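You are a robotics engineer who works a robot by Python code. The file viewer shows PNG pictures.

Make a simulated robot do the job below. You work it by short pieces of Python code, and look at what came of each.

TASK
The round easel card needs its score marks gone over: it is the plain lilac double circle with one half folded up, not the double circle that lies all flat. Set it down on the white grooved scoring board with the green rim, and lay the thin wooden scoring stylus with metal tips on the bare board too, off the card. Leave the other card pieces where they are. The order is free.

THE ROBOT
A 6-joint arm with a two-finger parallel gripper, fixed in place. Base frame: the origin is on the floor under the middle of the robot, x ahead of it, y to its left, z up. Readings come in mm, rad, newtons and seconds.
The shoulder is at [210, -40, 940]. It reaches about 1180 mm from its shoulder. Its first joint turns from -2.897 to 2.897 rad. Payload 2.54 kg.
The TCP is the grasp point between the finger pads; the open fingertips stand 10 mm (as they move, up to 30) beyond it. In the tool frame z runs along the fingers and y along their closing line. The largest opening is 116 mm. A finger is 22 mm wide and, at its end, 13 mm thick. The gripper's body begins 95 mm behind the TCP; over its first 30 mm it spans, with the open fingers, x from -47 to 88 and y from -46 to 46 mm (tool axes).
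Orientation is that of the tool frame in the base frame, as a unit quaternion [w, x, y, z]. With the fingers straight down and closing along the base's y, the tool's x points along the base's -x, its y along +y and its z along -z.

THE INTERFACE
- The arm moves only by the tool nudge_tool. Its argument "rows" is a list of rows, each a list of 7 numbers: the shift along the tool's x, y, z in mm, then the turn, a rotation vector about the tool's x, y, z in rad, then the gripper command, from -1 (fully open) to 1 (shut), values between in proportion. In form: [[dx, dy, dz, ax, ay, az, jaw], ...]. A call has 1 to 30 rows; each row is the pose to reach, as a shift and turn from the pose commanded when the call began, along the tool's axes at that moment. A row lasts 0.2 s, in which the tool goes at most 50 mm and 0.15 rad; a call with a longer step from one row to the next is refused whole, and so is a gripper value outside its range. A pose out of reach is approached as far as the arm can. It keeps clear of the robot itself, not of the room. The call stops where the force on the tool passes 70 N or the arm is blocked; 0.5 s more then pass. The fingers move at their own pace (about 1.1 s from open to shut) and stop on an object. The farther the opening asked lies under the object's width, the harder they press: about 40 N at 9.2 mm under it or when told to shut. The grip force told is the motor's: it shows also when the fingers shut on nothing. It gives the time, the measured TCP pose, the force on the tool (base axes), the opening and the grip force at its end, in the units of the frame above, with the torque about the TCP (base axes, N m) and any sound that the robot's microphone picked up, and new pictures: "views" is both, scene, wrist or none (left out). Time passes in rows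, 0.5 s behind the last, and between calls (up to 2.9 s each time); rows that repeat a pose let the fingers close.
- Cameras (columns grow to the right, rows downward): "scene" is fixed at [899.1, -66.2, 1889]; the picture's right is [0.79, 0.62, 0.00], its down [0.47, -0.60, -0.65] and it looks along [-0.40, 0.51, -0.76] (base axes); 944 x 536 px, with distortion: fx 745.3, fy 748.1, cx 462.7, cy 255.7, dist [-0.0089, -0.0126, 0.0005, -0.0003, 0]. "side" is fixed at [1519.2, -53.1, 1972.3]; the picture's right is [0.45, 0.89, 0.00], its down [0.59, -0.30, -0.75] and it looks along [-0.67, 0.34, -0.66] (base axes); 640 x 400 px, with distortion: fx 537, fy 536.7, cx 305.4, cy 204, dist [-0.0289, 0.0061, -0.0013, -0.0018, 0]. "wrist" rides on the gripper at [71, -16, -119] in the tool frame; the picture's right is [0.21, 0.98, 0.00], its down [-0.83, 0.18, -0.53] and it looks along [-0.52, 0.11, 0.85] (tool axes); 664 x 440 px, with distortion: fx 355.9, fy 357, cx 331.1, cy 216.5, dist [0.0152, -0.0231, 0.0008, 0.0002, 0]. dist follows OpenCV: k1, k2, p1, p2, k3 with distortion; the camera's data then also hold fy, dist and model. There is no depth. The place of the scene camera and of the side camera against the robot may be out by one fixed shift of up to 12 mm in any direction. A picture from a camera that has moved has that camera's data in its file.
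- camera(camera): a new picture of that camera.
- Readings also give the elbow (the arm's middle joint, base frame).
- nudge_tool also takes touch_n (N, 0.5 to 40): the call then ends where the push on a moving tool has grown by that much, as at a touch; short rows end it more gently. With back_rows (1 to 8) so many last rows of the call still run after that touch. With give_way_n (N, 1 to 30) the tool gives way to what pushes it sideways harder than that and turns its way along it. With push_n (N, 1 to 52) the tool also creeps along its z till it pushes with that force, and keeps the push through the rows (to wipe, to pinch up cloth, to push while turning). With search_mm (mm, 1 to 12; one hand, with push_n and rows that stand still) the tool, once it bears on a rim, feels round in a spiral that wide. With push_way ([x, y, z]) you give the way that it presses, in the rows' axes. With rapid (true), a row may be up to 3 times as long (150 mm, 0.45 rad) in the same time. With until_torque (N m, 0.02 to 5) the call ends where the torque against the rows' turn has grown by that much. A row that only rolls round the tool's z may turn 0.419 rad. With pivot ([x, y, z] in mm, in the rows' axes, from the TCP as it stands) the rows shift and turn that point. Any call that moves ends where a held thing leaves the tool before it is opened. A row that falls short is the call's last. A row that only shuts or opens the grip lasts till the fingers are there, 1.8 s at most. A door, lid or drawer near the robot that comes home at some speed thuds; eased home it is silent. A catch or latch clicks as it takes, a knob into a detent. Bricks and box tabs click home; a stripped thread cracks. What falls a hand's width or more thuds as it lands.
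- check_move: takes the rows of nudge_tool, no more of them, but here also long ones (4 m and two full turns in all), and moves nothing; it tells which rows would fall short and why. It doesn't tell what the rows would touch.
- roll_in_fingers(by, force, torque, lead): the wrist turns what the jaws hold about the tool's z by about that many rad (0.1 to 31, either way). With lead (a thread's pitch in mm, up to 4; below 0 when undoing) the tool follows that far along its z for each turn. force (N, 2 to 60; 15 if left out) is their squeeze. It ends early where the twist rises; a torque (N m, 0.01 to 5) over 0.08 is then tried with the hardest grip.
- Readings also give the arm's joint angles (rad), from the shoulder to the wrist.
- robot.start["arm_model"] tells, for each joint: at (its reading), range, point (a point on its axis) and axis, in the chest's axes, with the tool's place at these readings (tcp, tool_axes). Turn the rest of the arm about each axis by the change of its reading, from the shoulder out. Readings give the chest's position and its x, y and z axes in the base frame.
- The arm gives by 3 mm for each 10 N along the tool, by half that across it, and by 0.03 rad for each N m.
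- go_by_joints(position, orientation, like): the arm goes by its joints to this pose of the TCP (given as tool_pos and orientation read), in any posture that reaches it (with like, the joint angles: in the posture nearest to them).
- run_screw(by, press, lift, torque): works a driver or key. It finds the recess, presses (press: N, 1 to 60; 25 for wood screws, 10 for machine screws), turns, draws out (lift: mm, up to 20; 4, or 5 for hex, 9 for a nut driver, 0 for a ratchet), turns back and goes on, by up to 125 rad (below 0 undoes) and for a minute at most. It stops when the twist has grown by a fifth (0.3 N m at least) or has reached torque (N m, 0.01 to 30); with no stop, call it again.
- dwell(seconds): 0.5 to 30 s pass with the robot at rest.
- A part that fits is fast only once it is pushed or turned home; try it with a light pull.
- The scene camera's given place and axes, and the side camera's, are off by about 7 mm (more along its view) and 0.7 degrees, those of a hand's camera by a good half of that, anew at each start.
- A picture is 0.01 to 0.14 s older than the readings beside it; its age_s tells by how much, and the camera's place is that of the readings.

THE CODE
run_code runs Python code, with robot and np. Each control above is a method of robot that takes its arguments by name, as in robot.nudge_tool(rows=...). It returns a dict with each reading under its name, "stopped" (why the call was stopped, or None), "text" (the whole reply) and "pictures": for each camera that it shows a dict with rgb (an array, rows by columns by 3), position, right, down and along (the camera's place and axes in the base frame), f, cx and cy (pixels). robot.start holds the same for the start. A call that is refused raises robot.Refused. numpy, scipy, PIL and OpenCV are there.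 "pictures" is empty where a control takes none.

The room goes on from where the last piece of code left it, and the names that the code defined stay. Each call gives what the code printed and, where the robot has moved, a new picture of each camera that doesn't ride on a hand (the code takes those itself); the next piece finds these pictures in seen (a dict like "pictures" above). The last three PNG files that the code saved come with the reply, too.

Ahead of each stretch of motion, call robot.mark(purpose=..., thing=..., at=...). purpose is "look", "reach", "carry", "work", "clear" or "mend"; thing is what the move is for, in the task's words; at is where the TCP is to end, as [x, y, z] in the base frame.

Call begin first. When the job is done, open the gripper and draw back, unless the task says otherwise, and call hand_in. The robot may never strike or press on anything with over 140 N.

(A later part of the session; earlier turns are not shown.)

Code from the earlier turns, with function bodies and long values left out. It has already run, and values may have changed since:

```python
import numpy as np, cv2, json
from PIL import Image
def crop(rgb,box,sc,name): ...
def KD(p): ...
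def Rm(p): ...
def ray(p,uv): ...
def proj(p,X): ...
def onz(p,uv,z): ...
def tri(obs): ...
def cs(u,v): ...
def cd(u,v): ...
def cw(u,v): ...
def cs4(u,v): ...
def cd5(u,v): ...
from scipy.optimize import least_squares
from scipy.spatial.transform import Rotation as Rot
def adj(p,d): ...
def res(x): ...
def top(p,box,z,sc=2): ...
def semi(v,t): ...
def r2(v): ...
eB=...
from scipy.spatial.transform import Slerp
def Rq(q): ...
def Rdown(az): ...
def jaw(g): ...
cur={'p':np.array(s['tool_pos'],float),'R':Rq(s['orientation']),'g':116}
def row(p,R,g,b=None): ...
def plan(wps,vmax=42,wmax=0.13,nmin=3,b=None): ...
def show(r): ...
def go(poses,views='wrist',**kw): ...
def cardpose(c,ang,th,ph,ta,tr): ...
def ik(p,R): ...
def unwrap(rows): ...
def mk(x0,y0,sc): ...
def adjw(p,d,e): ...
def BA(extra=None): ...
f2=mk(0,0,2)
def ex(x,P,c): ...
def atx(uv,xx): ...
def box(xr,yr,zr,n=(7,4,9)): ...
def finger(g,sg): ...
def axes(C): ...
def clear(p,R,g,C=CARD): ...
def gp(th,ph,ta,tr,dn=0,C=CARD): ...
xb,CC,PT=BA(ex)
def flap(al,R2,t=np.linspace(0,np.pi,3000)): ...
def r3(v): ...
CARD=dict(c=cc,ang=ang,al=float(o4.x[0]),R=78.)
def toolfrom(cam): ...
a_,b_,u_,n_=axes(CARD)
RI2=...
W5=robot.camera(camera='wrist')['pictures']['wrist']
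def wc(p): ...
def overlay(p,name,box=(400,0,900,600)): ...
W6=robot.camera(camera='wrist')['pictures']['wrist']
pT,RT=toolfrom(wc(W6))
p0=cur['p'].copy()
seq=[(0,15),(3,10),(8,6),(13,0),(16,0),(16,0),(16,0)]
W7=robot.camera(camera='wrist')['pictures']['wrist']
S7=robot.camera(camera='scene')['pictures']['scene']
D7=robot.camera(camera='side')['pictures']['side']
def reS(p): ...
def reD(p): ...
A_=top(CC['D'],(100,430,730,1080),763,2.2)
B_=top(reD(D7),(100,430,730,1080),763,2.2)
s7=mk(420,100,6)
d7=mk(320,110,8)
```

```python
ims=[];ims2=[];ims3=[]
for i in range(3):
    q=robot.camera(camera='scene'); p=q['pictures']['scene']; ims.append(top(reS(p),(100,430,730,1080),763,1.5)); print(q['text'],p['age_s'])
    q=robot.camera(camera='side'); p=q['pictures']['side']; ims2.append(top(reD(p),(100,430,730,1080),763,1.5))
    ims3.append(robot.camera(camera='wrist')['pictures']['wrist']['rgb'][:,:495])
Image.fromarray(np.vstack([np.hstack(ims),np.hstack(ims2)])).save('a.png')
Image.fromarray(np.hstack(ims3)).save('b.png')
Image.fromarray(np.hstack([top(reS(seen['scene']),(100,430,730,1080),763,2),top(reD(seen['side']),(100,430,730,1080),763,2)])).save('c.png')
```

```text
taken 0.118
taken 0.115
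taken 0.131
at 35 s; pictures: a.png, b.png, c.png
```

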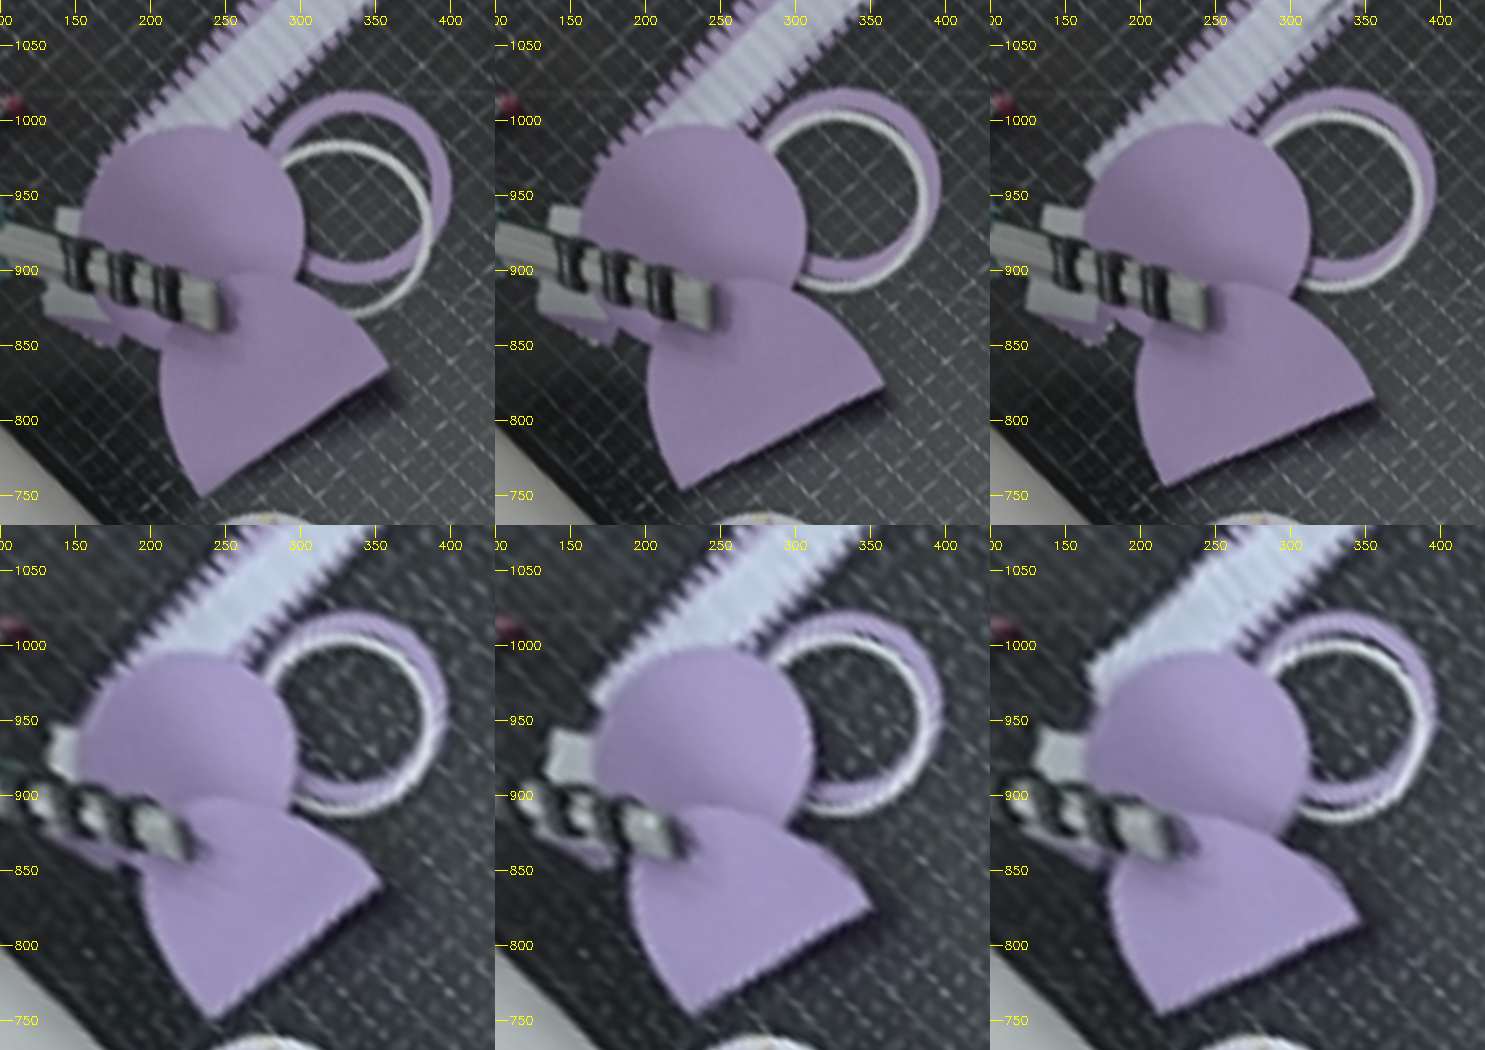

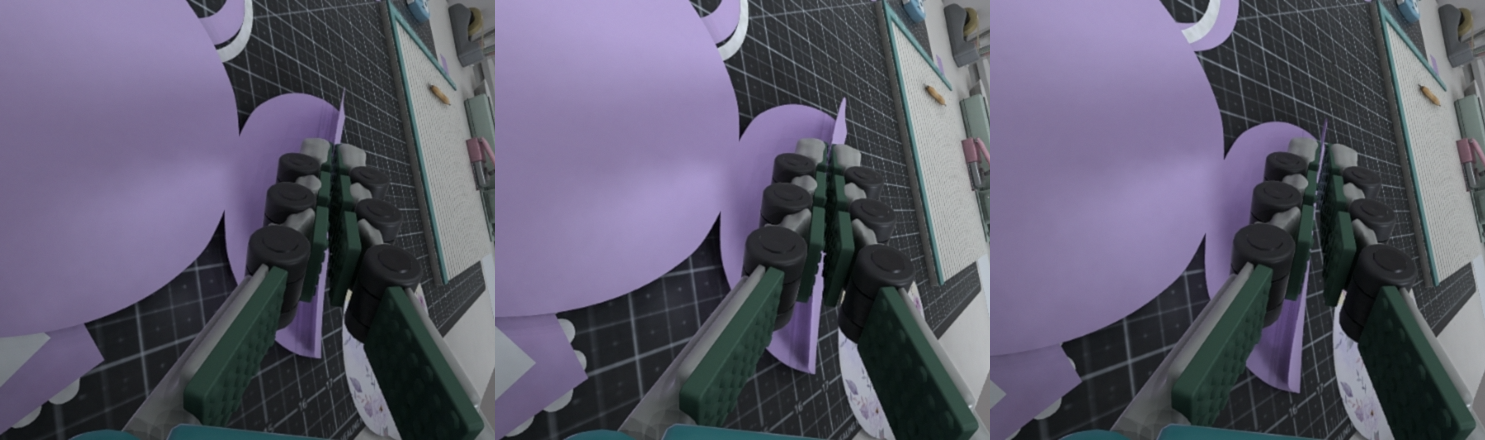

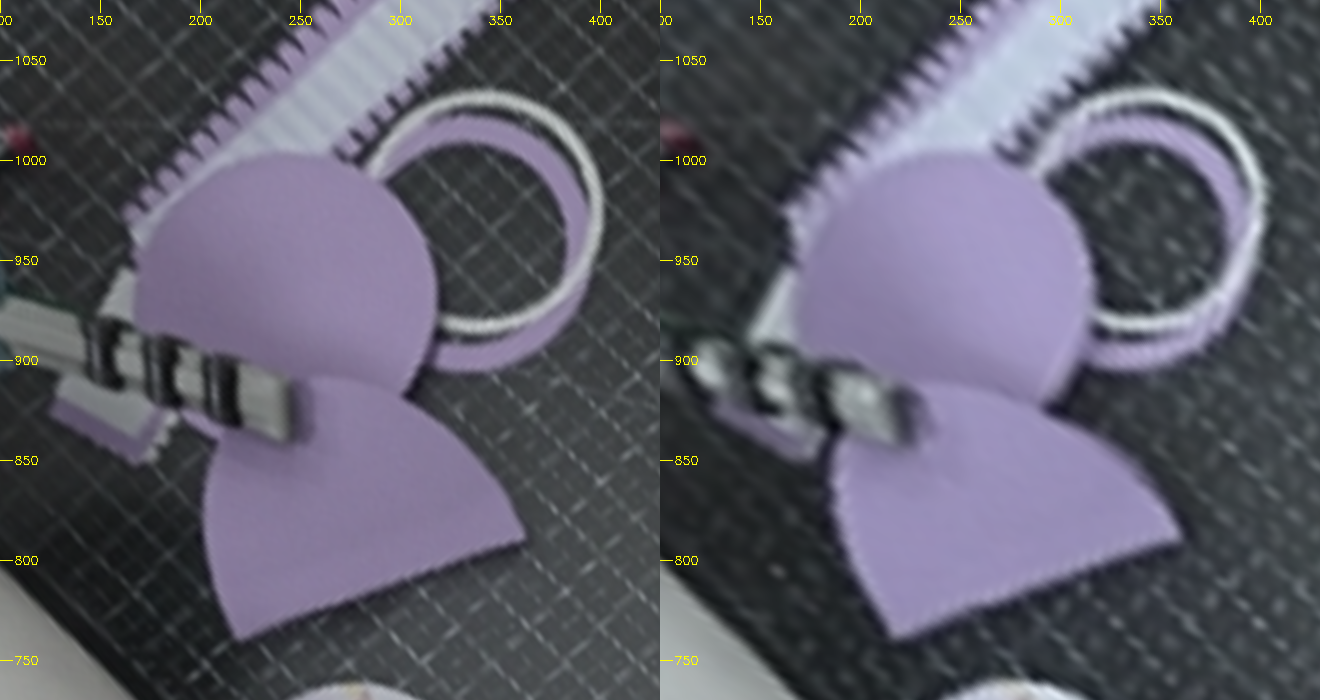

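```python
robot.mark(purpose='mend',thing='round easel card',at=[float(v) for v in cur['p']])
p0=cur['p'].copy()
r=go([(p0,RI2,7),(p0,RI2,7)])
W8=robot.camera(camera='wrist')['pictures']['wrist']; crop(W8['rgb'],(0,0,664,440),2,'a.png')
S8=robot.camera(camera='scene')['pictures']['scene']; D8=robot.camera(camera='side')['pictures']['side']
bx=(80,440,730,1180)
Image.fromarray(np.hstack([top(CC['S'],bx,763,1.6),top(reS(S8),bx,763,1.6),top(reD(D8),bx,763,1.6)])).save('b.png')
```

```text
time: 36.0
tool_pos: [248.5, 837.5, 817.6]
orientation: [0.264, 0.757, 0.312, 0.51]
ft_force: [0.5, -0.2, 1.3]
mean force: [-0.02, -0.4, -0.35]
torque: [0.01, -0.01, 0.0]
finger_gap: 7.6
gripper_force: 0.0
joint angles: [-1.782, 1.391, 0.0, 1.869, -1.21, 1.85, -2.33]
elbow: [118.0, 387.2, 1019.9]
joints allow a turn about the tool's z of: [5.236, -0.524]
chest position: [211.0, 1.2, 939.6]
chest axes: [[1.0, 0.0, -0.0003], [0.0, 1.0, -0.0026], [0.0003, 0.0026, 1.0]]
at 36 s; pictures: scene, side, a.png, b.png
```

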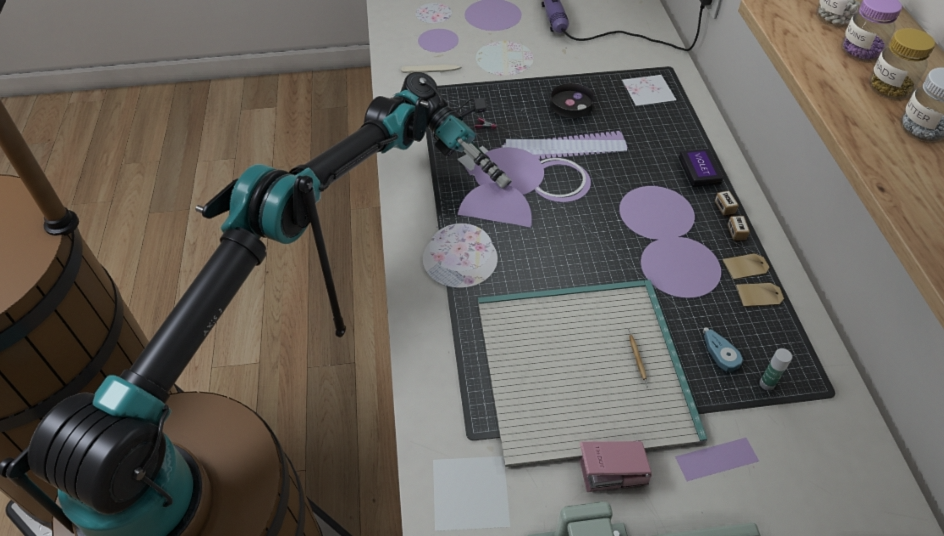

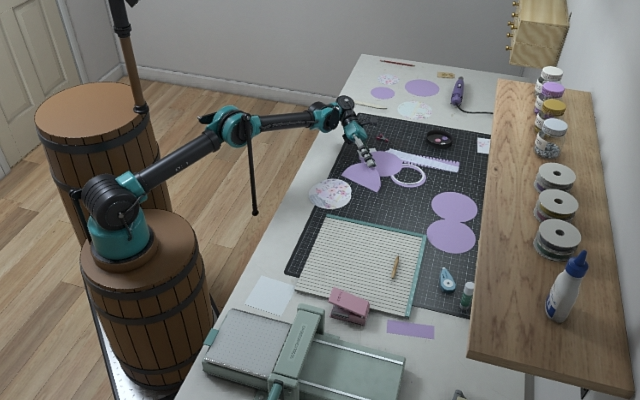

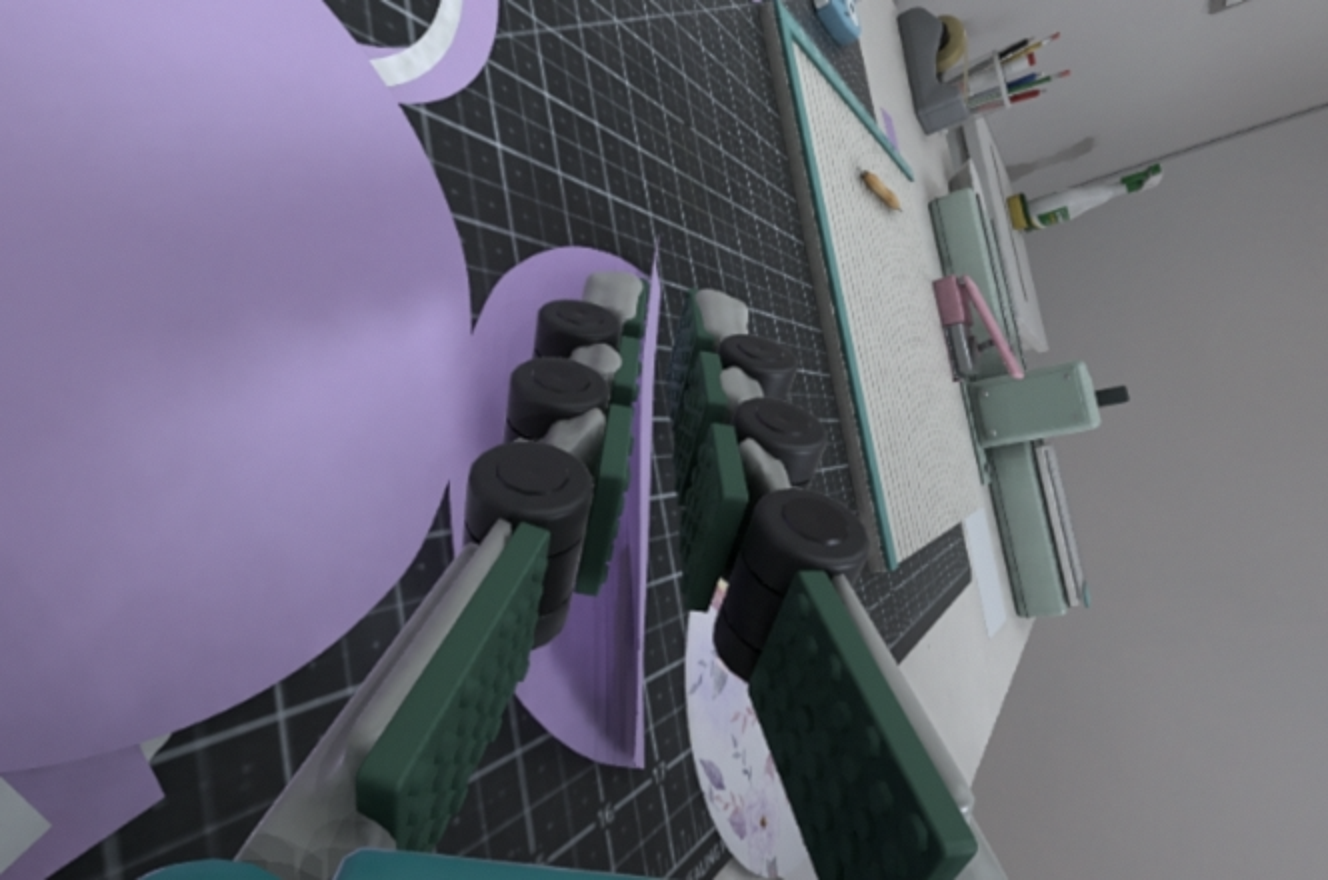

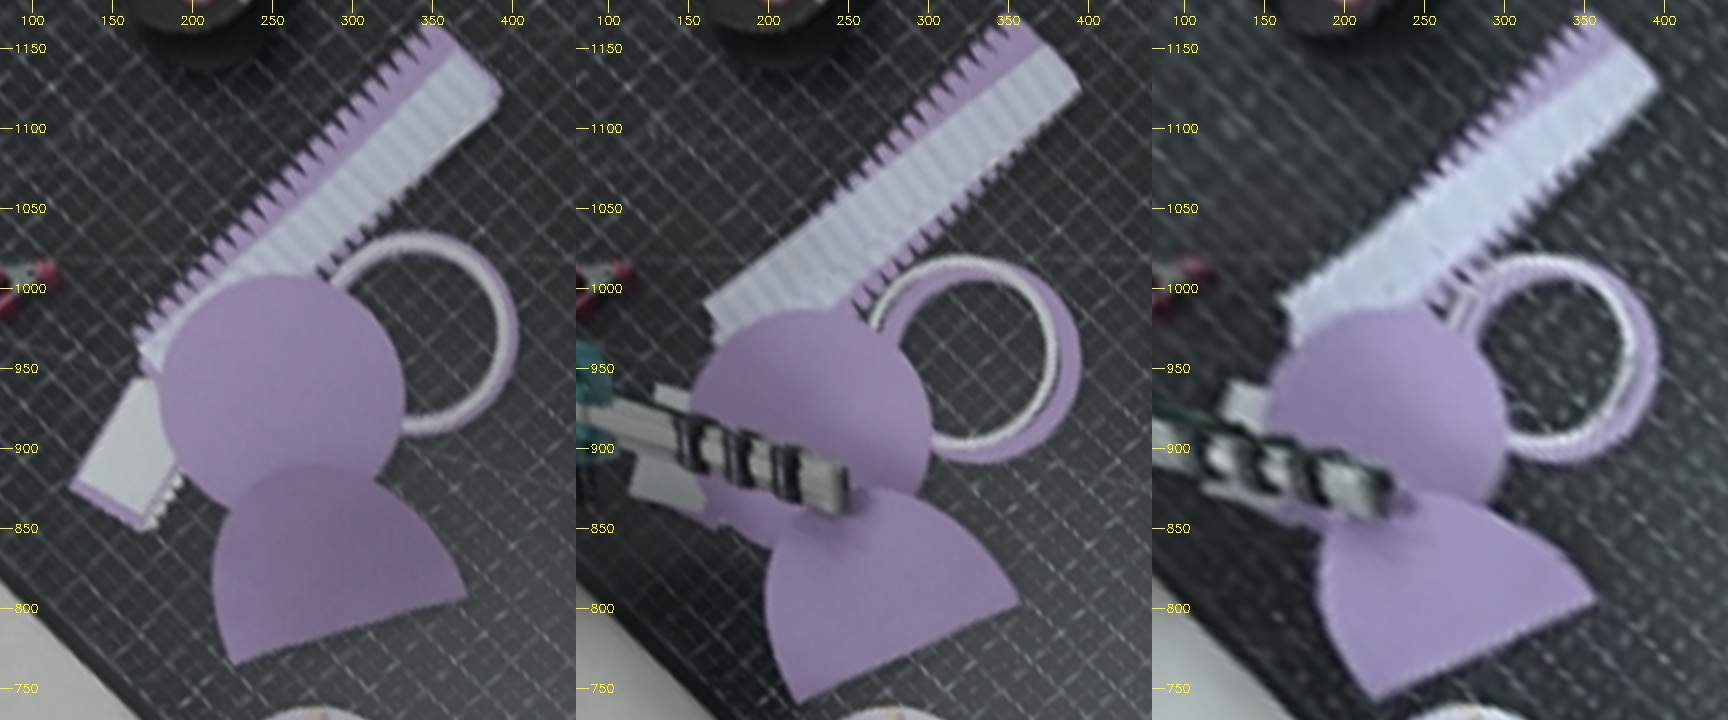

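```python
crop(S8['rgb'],(430,120,610,240),8,'a.png'); crop(D8['rgb'],(325,130,455,205),10,'b.png'); crop(W8['rgb'],(180,90,400,400),4,'c.png')
print(W8['position'],wc(W8)['position']); print(toolfrom(wc(W8)))
```

```text
[153.5 911.8 889.2] [152.17 904.89 887.9 ]
(array([245.73, 839.48, 818.33]), array([[ 0.28,  0.2 ,  0.94],
       [ 0.74, -0.67, -0.08],
       [ 0.61,  0.71, -0.34]]))
at 36 s; pictures: a.png, b.png, c.png
```

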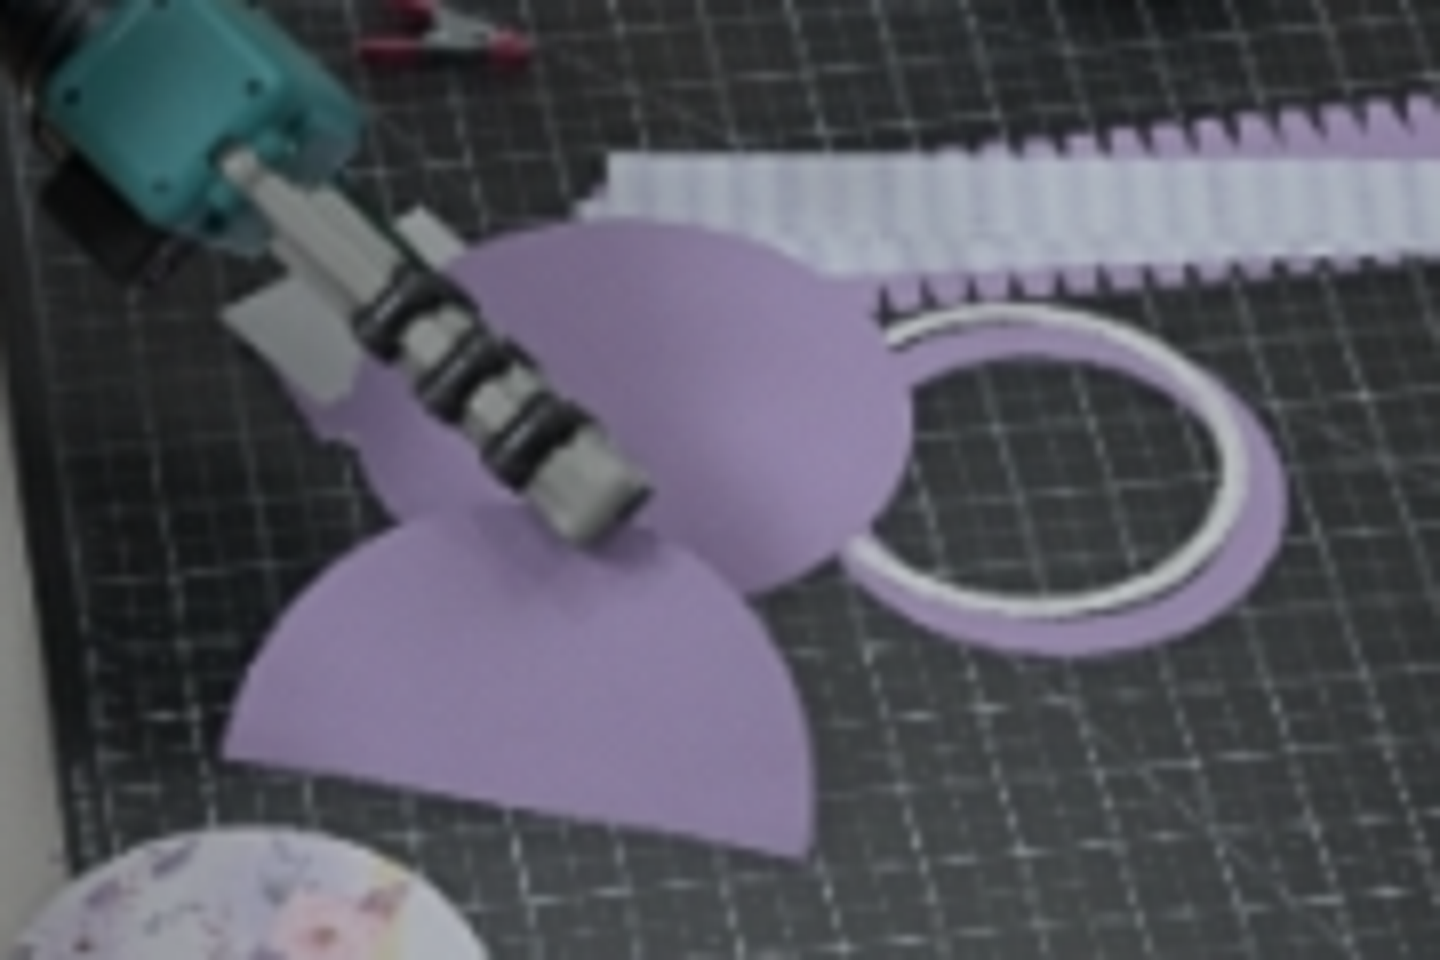

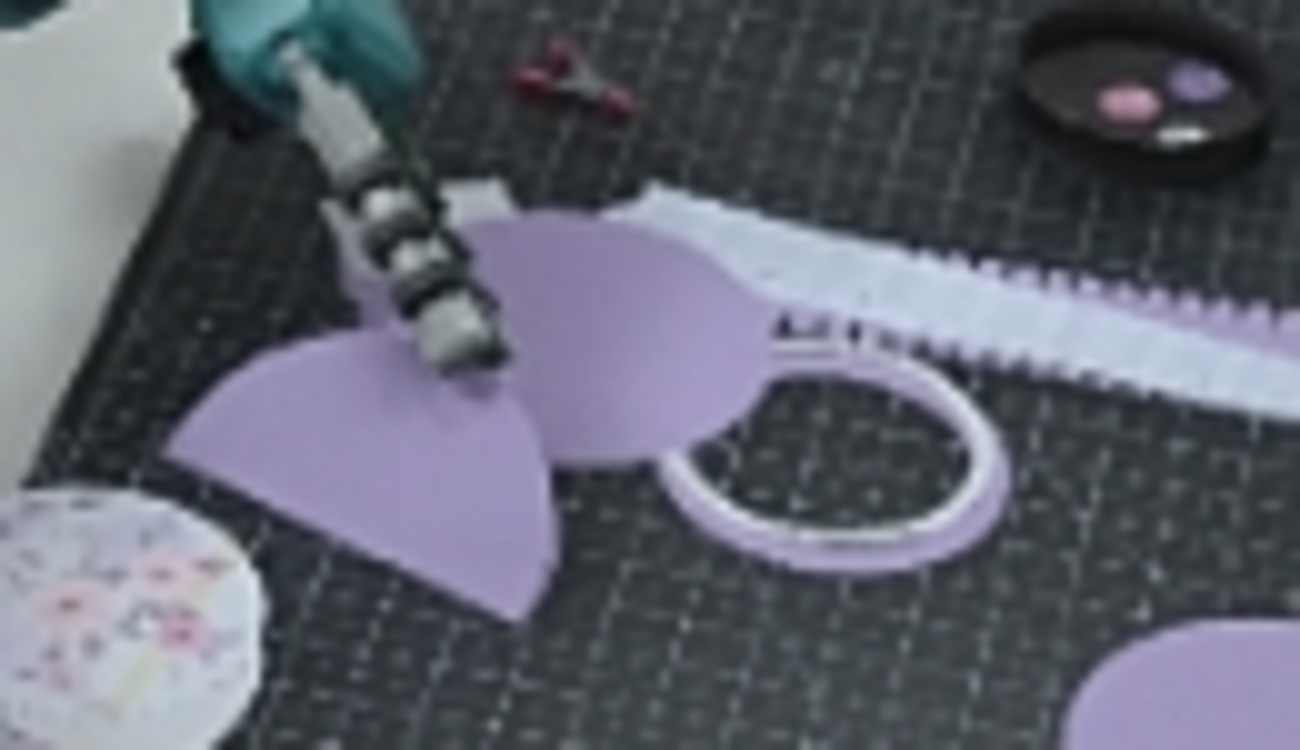

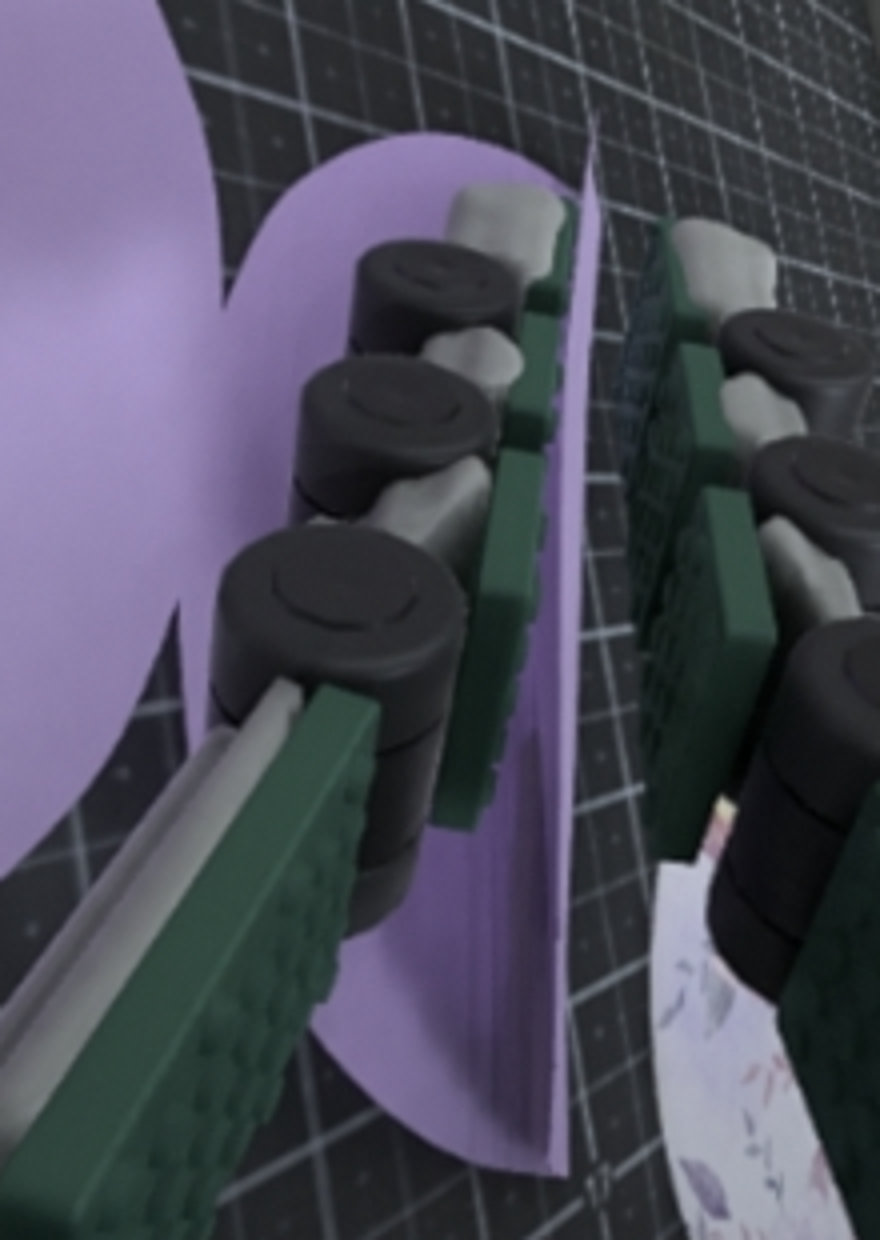

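```python
s8=mk(430,120,8); d8=mk(325,130,10); w8=mk(180,90,4)
C8=wc(W8)
print('foldL',tri([(CC['S'],s8(219,757)),(CC['D'],d8(160,453)),(C8,w8(568,1176))]))
print('foldR',onz(CC['S'],s8(808,860),762),onz(CC['D'],d8(520,626),762))
print('notches',onz(C8,w8(226,312),763),onz(C8,w8(178,600),763))
# card model in its own frame (origin fold centre, a, b, z)
c0=CARD['c']; a0,b0_,u0,n0=axes(CARD); R0=np.c_[a0,b0_,[0,0,1.]]
pb=np.array([onz(CC['S'],q,764) for q in eB]); ob=least_squares(lambda v:np.linalg.norm(pb[:,:2]-v[:2],axis=1)-v[2],[250,900,76]).x
bc=R0.T@(np.r_[ob[:2],764]-c0); print('base circle',bc,ob[2])
tt=np.linspace(0,2*np.pi,900)
def model(v,al=26.7):
    R=Rot.from_rotvec(v[3:6]).as_matrix()@R0; t=np.linspace(0,np.pi,900); al=np.radians(al)
    fl=np.c_[77.4*np.cos(t),82*np.sin(t)*np.cos(al),82*np.sin(t)*np.sin(al)]
    ba=bc+np.c_[ob[2]*np.cos(tt),ob[2]*np.sin(tt),0*tt]
    return fl@R.T+v[:3],ba@R.T+v[:3]
E8={'flap':[(CC['S'],[s8(*q) for q in((250,672),(310,595),(400,528),(680,545),(750,597),(795,680),(816,780))]),(CC['D'],[d8(*q) for q in((215,390),(280,345),(350,325),(520,405),(548,470))]),(C8,[w8(*q) for q in((595,120),(566,400),(558,800))])],
'base':[(CC['S'],[s8(*q) for q in((480,245),(560,222),(640,216),(730,232),(888,350),(913,420),(895,495),(800,578),(370,485))]),(CC['D'],[d8(*q) for q in((520,212),(580,212),(775,350),(760,400),(720,440),(640,463),(580,466))]),(C8,[f2(*q) for q in((320,0),(400,105),(450,210),(420,545),(360,620),(270,690),(150,738),(10,772))])]}
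def r8(v,al=26.7):
    fl,ba=model(v,al); out=[]
    for key,Cv in(('flap',fl),('base',ba)):
        for p,e in E8[key]:
            uv=proj(p,Cv); k=1 if p is not C8 else 3
            out+=[np.min(np.linalg.norm(uv-q,axis=1))/k for q in e]
    out+=list(proj(CC['S'],fl[-1])[0]-s8(219,757))+list(proj(CC['D'],fl[-1])[0]-d8(160,453))+list((proj(C8,fl[-1])[0]-w8(568,1176))/3)+list(proj(CC['S'],fl[0])[0]-s8(808,860))+list(proj(CC['D'],fl[0])[0]-d8(520,626))
    return np.array(out)
def jac(f,x,h):
    f0=f(x); return np.array([(f(x+np.eye(len(x))[i]*h[i])-f(x-np.eye(len(x))[i]*h[i]))/(2*h[i]) for i in range(len(x))]).T
h6=[.3,.3,.3,.004,.004,.004]
oa=least_squares(r8,[288,772,765,0,0,0.1],jac=lambda x:jac(r8,x,h6),x_scale=h6); print('rigid',oa.cost,oa.x[:3],R0.T@oa.x[3:]*57.3); fl,ba=model(oa.x); print(fl[0],fl[-1],fl[450],ba[:,2].min(),ba[:,2].max())
f7=lambda v:r8(v[:6],v[6])
ob2=least_squares(f7,np.r_[oa.x,30],jac=lambda x:jac(f7,x,h6+[.3]),x_scale=h6+[.3]); print('hinged',ob2.cost,ob2.x[:3],R0.T@ob2.x[3:6]*57.3,ob2.x[6]); fl,ba=model(ob2.x[:6],ob2.x[6]); print(fl[0],fl[-1],fl[450],ba[:,2].min(),ba[:,2].max())
```

```text
foldL (array([217.15, 740.79, 762.62]), [0.6, 1.0, 0.7])
foldR [358.41 804.22 762.  ] [358.4  805.54 762.  ]
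notches [271.54 852.   763.  ] [237.72 837.15 763.  ]
base circle [  0.43 149.42   2.  ] 76.71788536478047
rigid 51.36467493512634 [288.92 772.47 764.34] [-0.25  1.89  7.93]
[359.3  804.59 761.77] [218.55 740.35 766.91] [259.46 839.64 801.02] 763.469045329872 768.5672787564532
hinged 4.678488346714384 [287.25 773.89 760.82] [0.04 0.55 7.97] 34.814026326000906
[357.64 806.08 760.08] [216.86 741.71 761.56] [259.56 835.19 807.72] 762.2745181135795 763.7517095313478
at 36 s; pictures: none, as the robot has not moved
```

```python
CARD2=dict(c=np.array([287.6,773.2,762.]),ang=24.5,al=26.2,R=81.)
pT,RT=toolfrom(wc(W8)); off=np.array([3.0,1.5,-2.3]); print('now',cur['p']-pT,clear(pT,RT,7.6,dict(CARD2,al=34.8)))
for th,ph in((38,38),(40,40),(36,38)):
  for ta,tr in((6,56),(10,56),(8,58)):
    for g in(20,):
        best=None
        for dn in np.arange(-20,-2,.5):
            p,R=gp(th,ph,ta,tr,dn,CARD2); c=clear(p,R,g,CARD2); sc_=min(c['lo_flap'],c['lo_table']-1.5)
            if best is None or sc_>best[0]: best=(sc_,dn,c)
        print(th,ph,ta,tr,best)
```

```text
now [ 2.99  2.   -2.45] {'lo_flap': 2.5, 'lo_table': 27.4, 'up_flap': 3.1, 'bodyN': 27.2, 'bodyR': 37.5, 'reach': 919}
38 38 6 56 (2.4, np.float64(-9.0), {'lo_flap': 2.6, 'lo_table': 3.9, 'up_flap': 10.7, 'bodyN': 15.7, 'bodyR': 23.7, 'reach': 913})
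38 38 10 56 (2.4, np.float64(-9.0), {'lo_flap': 2.6, 'lo_table': 3.9, 'up_flap': 10.7, 'bodyN': 15.7, 'bodyR': 23.7, 'reach': 914})
38 38 8 58 (3.0, np.float64(-9.5), {'lo_flap': 3.0, 'lo_table': 4.8, 'up_flap': 10.6, 'bodyN': 16.6, 'bodyR': 24.5, 'reach': 915})
40 40 6 56 (2.5, np.float64(-11.5), {'lo_flap': 2.5, 'lo_table': 4.2, 'up_flap': 9.9, 'bodyN': 20.5, 'bodyR': 28.5, 'reach': 916})
40 40 10 56 (2.3, np.float64(-12.0), {'lo_flap': 2.9, 'lo_table': 3.8, 'up_flap': 9.4, 'bodyN': 20.1, 'bodyR': 28.2, 'reach': 917})
40 40 8 58 (3.2, np.float64(-12.5), {'lo_flap': 3.3, 'lo_table': 4.7, 'up_flap': 9.4, 'bodyN': 21.0, 'bodyR': 29.1, 'reach': 919})
36 38 6 56 (2.5, np.float64(-6.5), {'lo_flap': 3.0, 'lo_table': 4.0, 'up_flap': 11.5, 'bodyN': 13.9, 'bodyR': 21.4, 'reach': 916})
36 38 10 56 (2.5, np.float64(-6.5), {'lo_flap': 2.8, 'lo_table': 4.0, 'up_flap': 11.5, 'bodyN': 13.9, 'bodyR': 21.4, 'reach': 917})
36 38 8 58 (3.2, np.float64(-7.0), {'lo_flap': 3.3, 'lo_table': 4.7, 'up_flap': 11.4, 'bodyN': 14.7, 'bodyR': 22.2, 'reach': 918})
at 36 s; pictures: none, as the robot has not moved
```

```python
pS,RS=gp(38,38,6,57,-8.5,CARD2)
slr=Slerp([0,1],Rot.from_matrix([RI2,RS]))
p0=cur['p'].copy()
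pl=[(p0+[0,0,-2],RI2,14),(p0+[0,0,-7],RI2,20)]
b1_=dict(p=p0+[0,0,-7],R=RI2,g=20)
pl+=plan([(p0+[0,-2,-14],slr(.2).as_matrix(),20),(pS+off,RS,20)],vmax=7,wmax=.05,b=b1_)
for q in pl: print(q[0],clear(q[0]-off,q[1],q[2],CARD2))
print(robot.check_move(rows=[row(*q) for q in pl])['text'])
```

```text
[248.72 841.47 813.88] {'lo_flap': -4.5, 'lo_table': 23.0, 'up_flap': 14.6, 'bodyN': 24.5, 'bodyR': 34.7, 'reach': 921}
[248.72 841.47 808.88] {'lo_flap': 2.3, 'lo_table': 15.9, 'up_flap': 12.9, 'bodyN': 19.5, 'bodyR': 29.7, 'reach': 921}
[248.72 841.15 806.51] {'lo_flap': 3.9, 'lo_table': 13.4, 'up_flap': 11.0, 'bodyN': 17.5, 'bodyR': 27.6, 'reach': 922}
[248.72 839.73 802.13] {'lo_flap': 6.4, 'lo_table': 8.8, 'up_flap': 7.7, 'bodyN': 13.9, 'bodyR': 23.7, 'reach': 921}
[248.55 836.04 800.44] {'lo_flap': 5.8, 'lo_table': 6.6, 'up_flap': 8.0, 'bodyN': 14.3, 'bodyR': 23.4, 'reach': 919}
[248.15 831.18 799.66] {'lo_flap': 4.2, 'lo_table': 5.4, 'up_flap': 9.4, 'bodyN': 15.4, 'bodyR': 23.8, 'reach': 916}
[247.83 827.57 799.48] {'lo_flap': 2.7, 'lo_table': 5.0, 'up_flap': 10.8, 'bodyN': 16.3, 'bodyR': 24.4, 'reach': 914}
[247.72 826.26 799.47] {'lo_flap': 2.2, 'lo_table': 4.9, 'up_flap': 11.4, 'bodyN': 16.7, 'bodyR': 24.7, 'reach': 913}
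every row is in reach
at 36 s; pictures: scene, side
```

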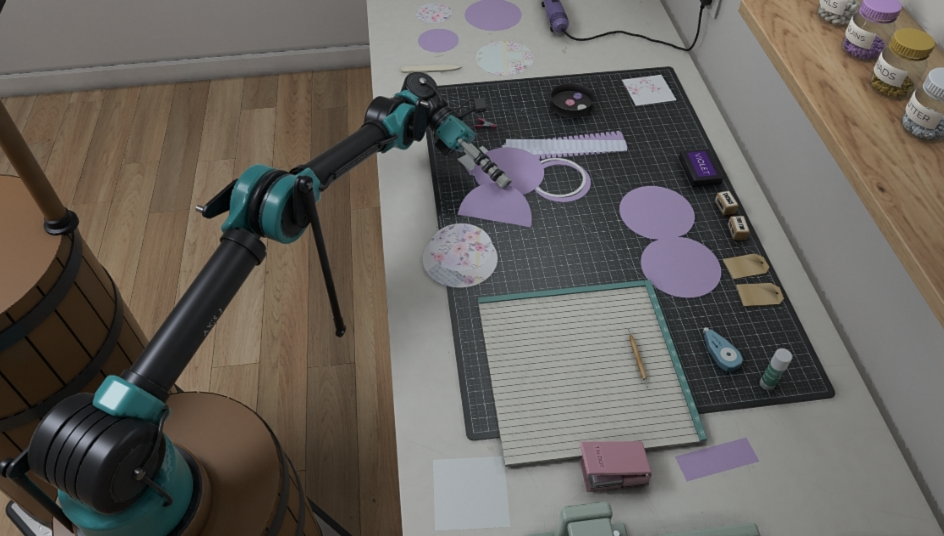

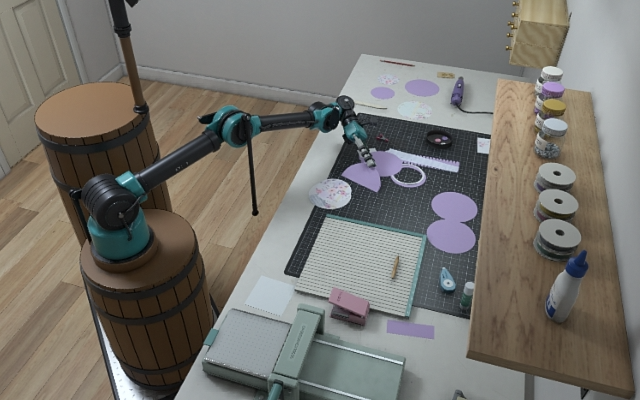

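```python
robot.mark(purpose='mend',thing='round easel card',at=[float(v) for v in pS])
r=go(pl)
W9=robot.camera(camera='wrist')['pictures']['wrist']; crop(W9['rgb'],(0,0,664,440),2,'a.png')
S9=robot.camera(camera='scene')['pictures']['scene']; D9=robot.camera(camera='side')['pictures']['side']
crop(S9['rgb'],(430,120,610,240),8,'b.png')
pT,RT=toolfrom(wc(W9)); print(pT,cur['p']-pT,clear(pT,RT,20.5,CARD2))
```

```text
time: 37.9
tool_pos: [248.2, 822.7, 800.4]
orientation: [0.298, 0.75, 0.359, 0.468]
ft_force: [0.3, 0.6, -0.4]
torque: [0.01, 0.0, 0.03]
finger_gap: 19.6
gripper_force: 0.0
joint angles: [-1.778, 1.363, 0.0, 1.916, -1.155, 1.871, -2.45]
elbow: [119.9, 386.3, 1032.8]
joints allow a turn about the tool's z of: [5.411, -0.524]
chest position: [211.0, 1.2, 939.6]
chest axes: [[1.0, 0.0, -0.0003], [0.0, 1.0, -0.0025], [0.0003, 0.0025, 1.0]]
[244.86 825.08 801.25] [ 2.86  1.18 -1.78] {'lo_flap': 3.0, 'lo_table': 4.1, 'up_flap': 10.6, 'bodyN': 17.0, 'bodyR': 25.0, 'reach': 911}
at 38 s; pictures: scene, side, a.png, b.png
```

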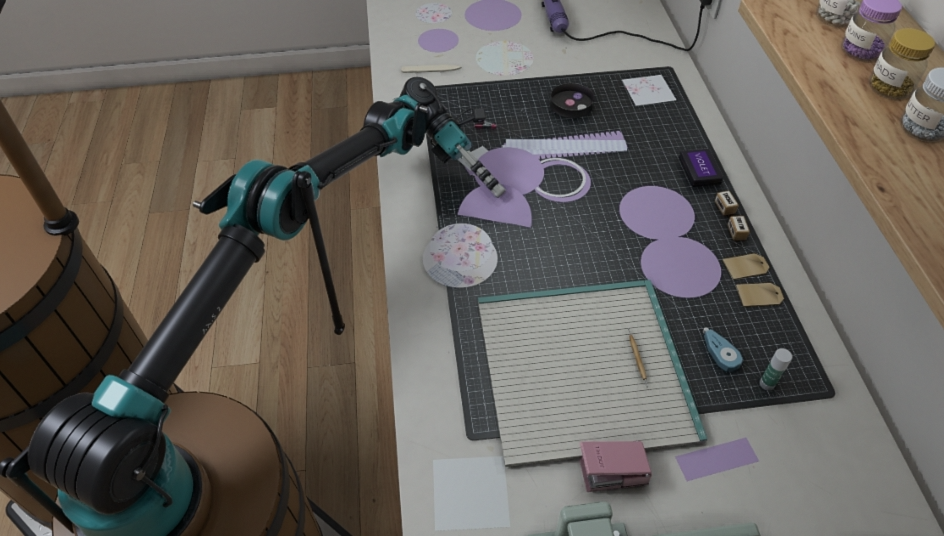

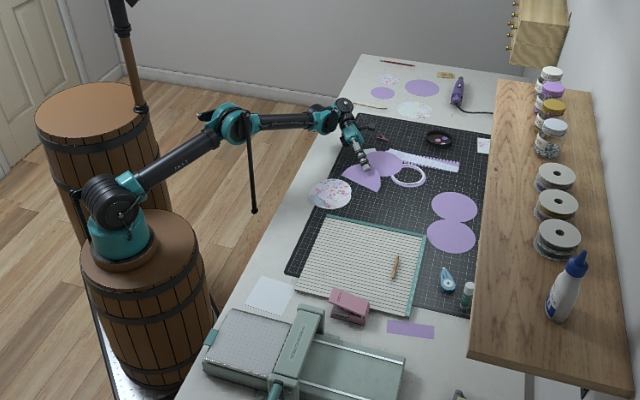

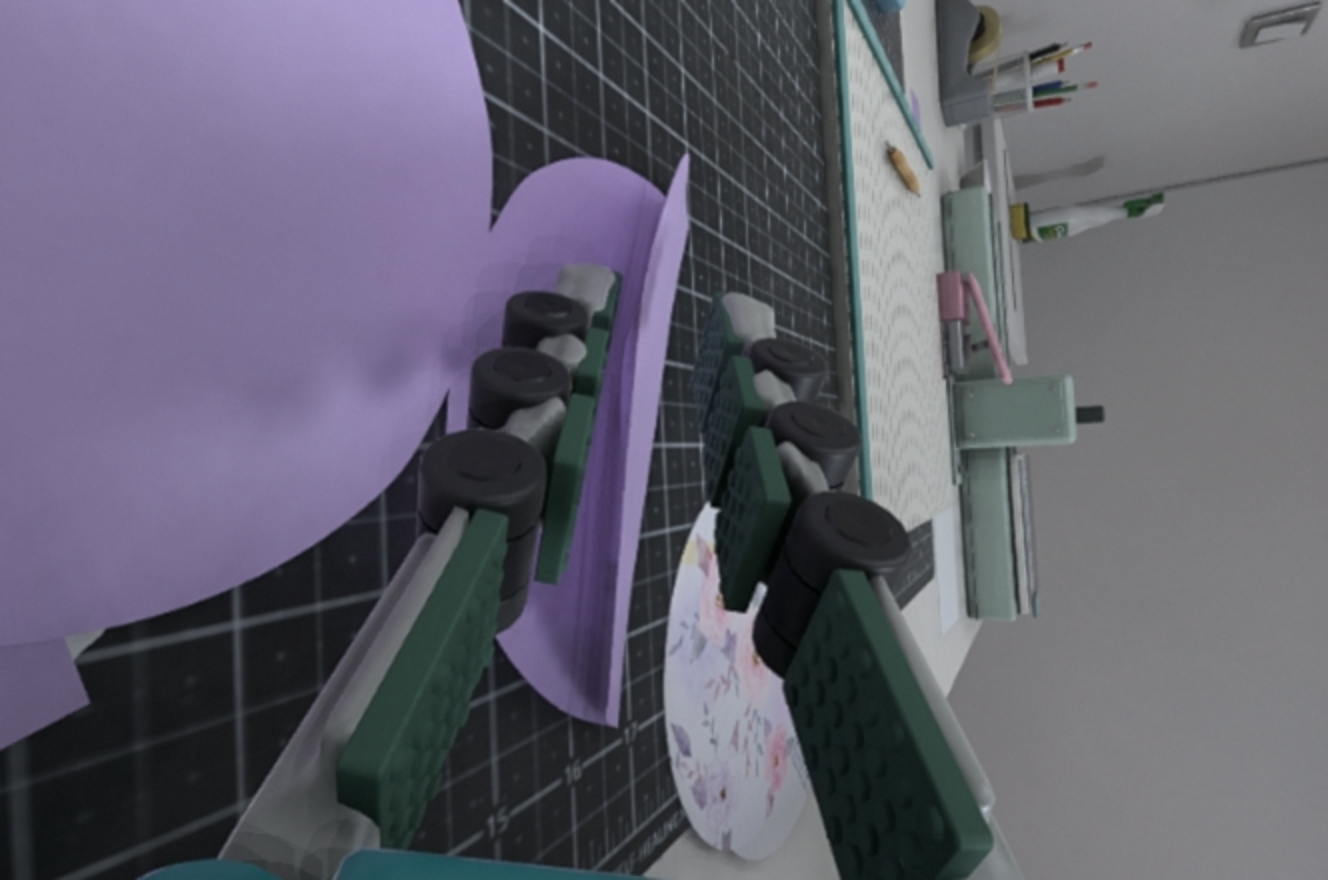

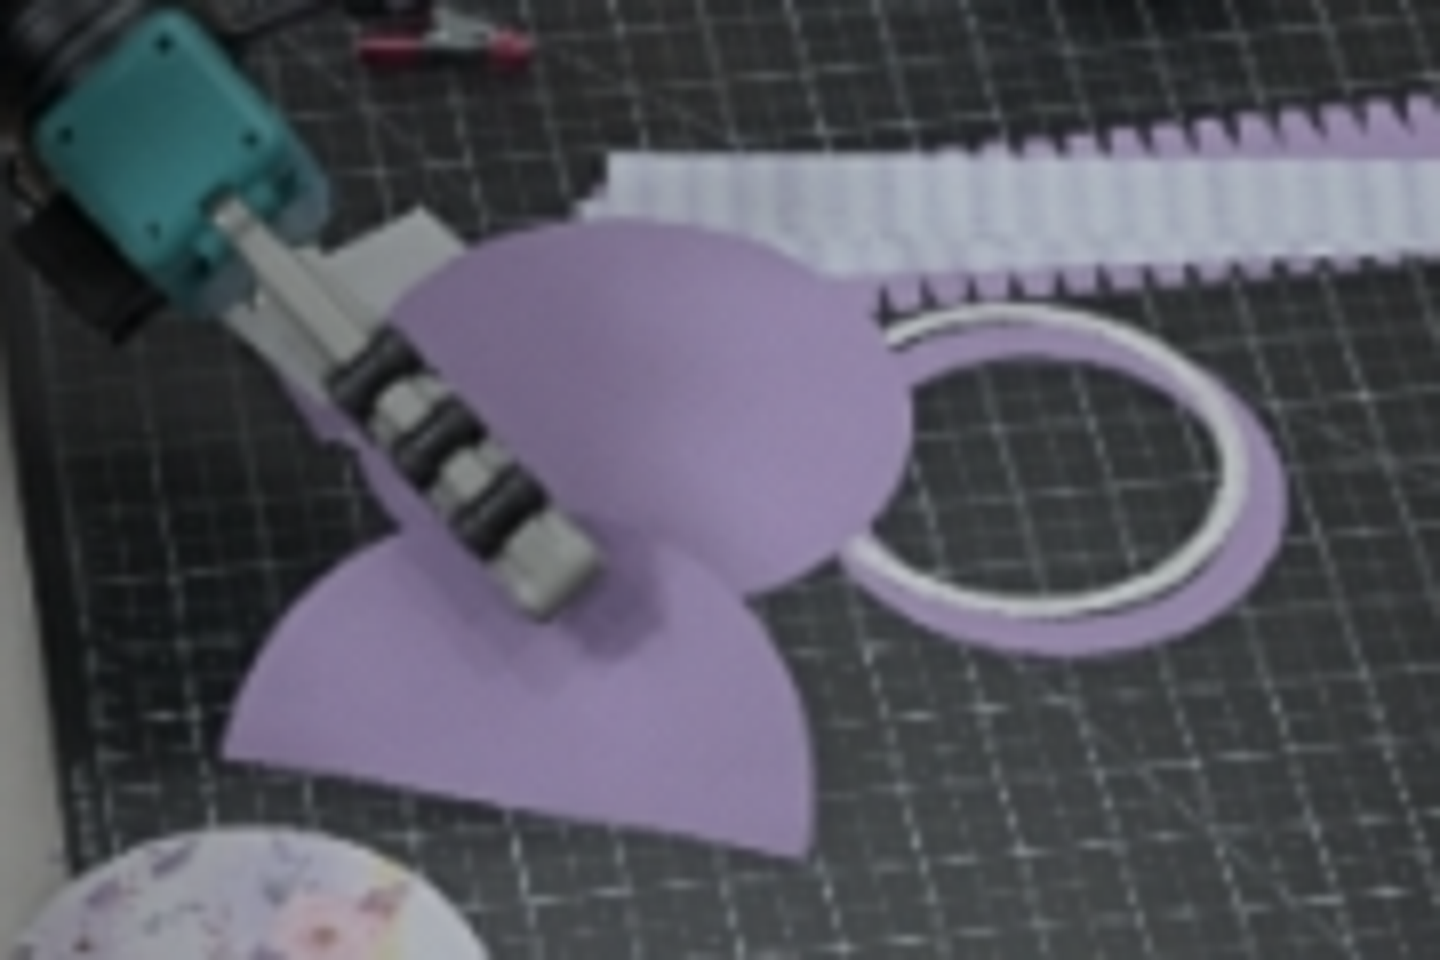

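```python
def lil(rgb):
    f=cv2.GaussianBlur(rgb.astype(np.float32),(0,0),1); return (f[...,2]>f[...,1]*1.13)&(f[...,0]>f[...,1]*1.04)&(f[...,2]>70)
def shiver(n=3,first=None):
    ps=([first] if first else [])+[robot.camera(camera='wrist')['pictures']['wrist'] for _ in range(n-(1 if first else 0))]
    ms=[lil(p['rgb']) for p in ps]; k=np.ones((3,3),np.uint8)
    return [int(cv2.erode((ms[i]^ms[i+1]).astype(np.uint8),k).sum()) for i in range(len(ms)-1)],ps[-1]
print('baseline',shiver()[0])
p0=cur['p'].copy(); nn=RS[:,1]; pP=p0+9*nn+[0,0,2]
robot.mark(purpose='mend',thing='round easel card',at=[float(v) for v in pP])
G=0.8
r=go([(p0+(pP-p0)*f,RS,g) for f,g in((.1,14),(.4,8),(.8,4.2),(1,G),(1,G),(1,G))])
sv,W10=shiver(3,r['pictures']['wrist']); print('shiver',sv)
if max(sv)>400:
    r=go([(pP,RS,5),(pP,RS,5)])
crop(W10['rgb'],(0,0,664,440),2,'a.png')
S10=robot.camera(camera='scene')['pictures']['scene']; crop(S10['rgb'],(430,120,610,240),8,'b.png')
```

```text
baseline [0, 2]
time: 39.6
tool_pos: [249.9, 817.3, 810.2]
orientation: [0.298, 0.751, 0.36, 0.467]
ft_force: [-1.0, -0.7, -1.3]
mean force: [0.23, -0.99, -0.26]
torque: [-0.06, 0.19, -0.16]
finger_gap: 0.0
gripper_force: 31.9
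joint angles: [-1.777, 1.326, 0.0, 1.934, -1.155, 1.871, -2.452]
elbow: [122.4, 385.7, 1048.4]
joints allow a turn about the tool's z of: [5.411, -0.524]
chest position: [211.0, 1.2, 939.6]
chest axes: [[1.0, 0.0, -0.0003], [0.0, 1.0, -0.0026], [0.0003, 0.0026, 1.0]]
shiver [8115, 8351]
time: 41.5
tool_pos: [251.2, 817.7, 810.1]
orientation: [0.298, 0.751, 0.36, 0.467]
ft_force: [-1.0, 0.1, -0.4]
mean force: [1.14, -0.24, -0.47]
torque: [-0.01, 0.02, -0.02]
finger_gap: 4.9
gripper_force: 0.0
joint angles: [-1.777, 1.328, 0.0, 1.932, -1.155, 1.869, -2.456]
elbow: [122.3, 382.9, 1047.1]
joints allow a turn about the tool's z of: [5.411, -0.524]
chest position: [211.0, 1.2, 939.6]
chest axes: [[1.0, 0.0, -0.0003], [0.0, 1.0, -0.0025], [0.0003, 0.0025, 1.0]]
at 41 s; pictures: scene, side, a.png, b.png
```

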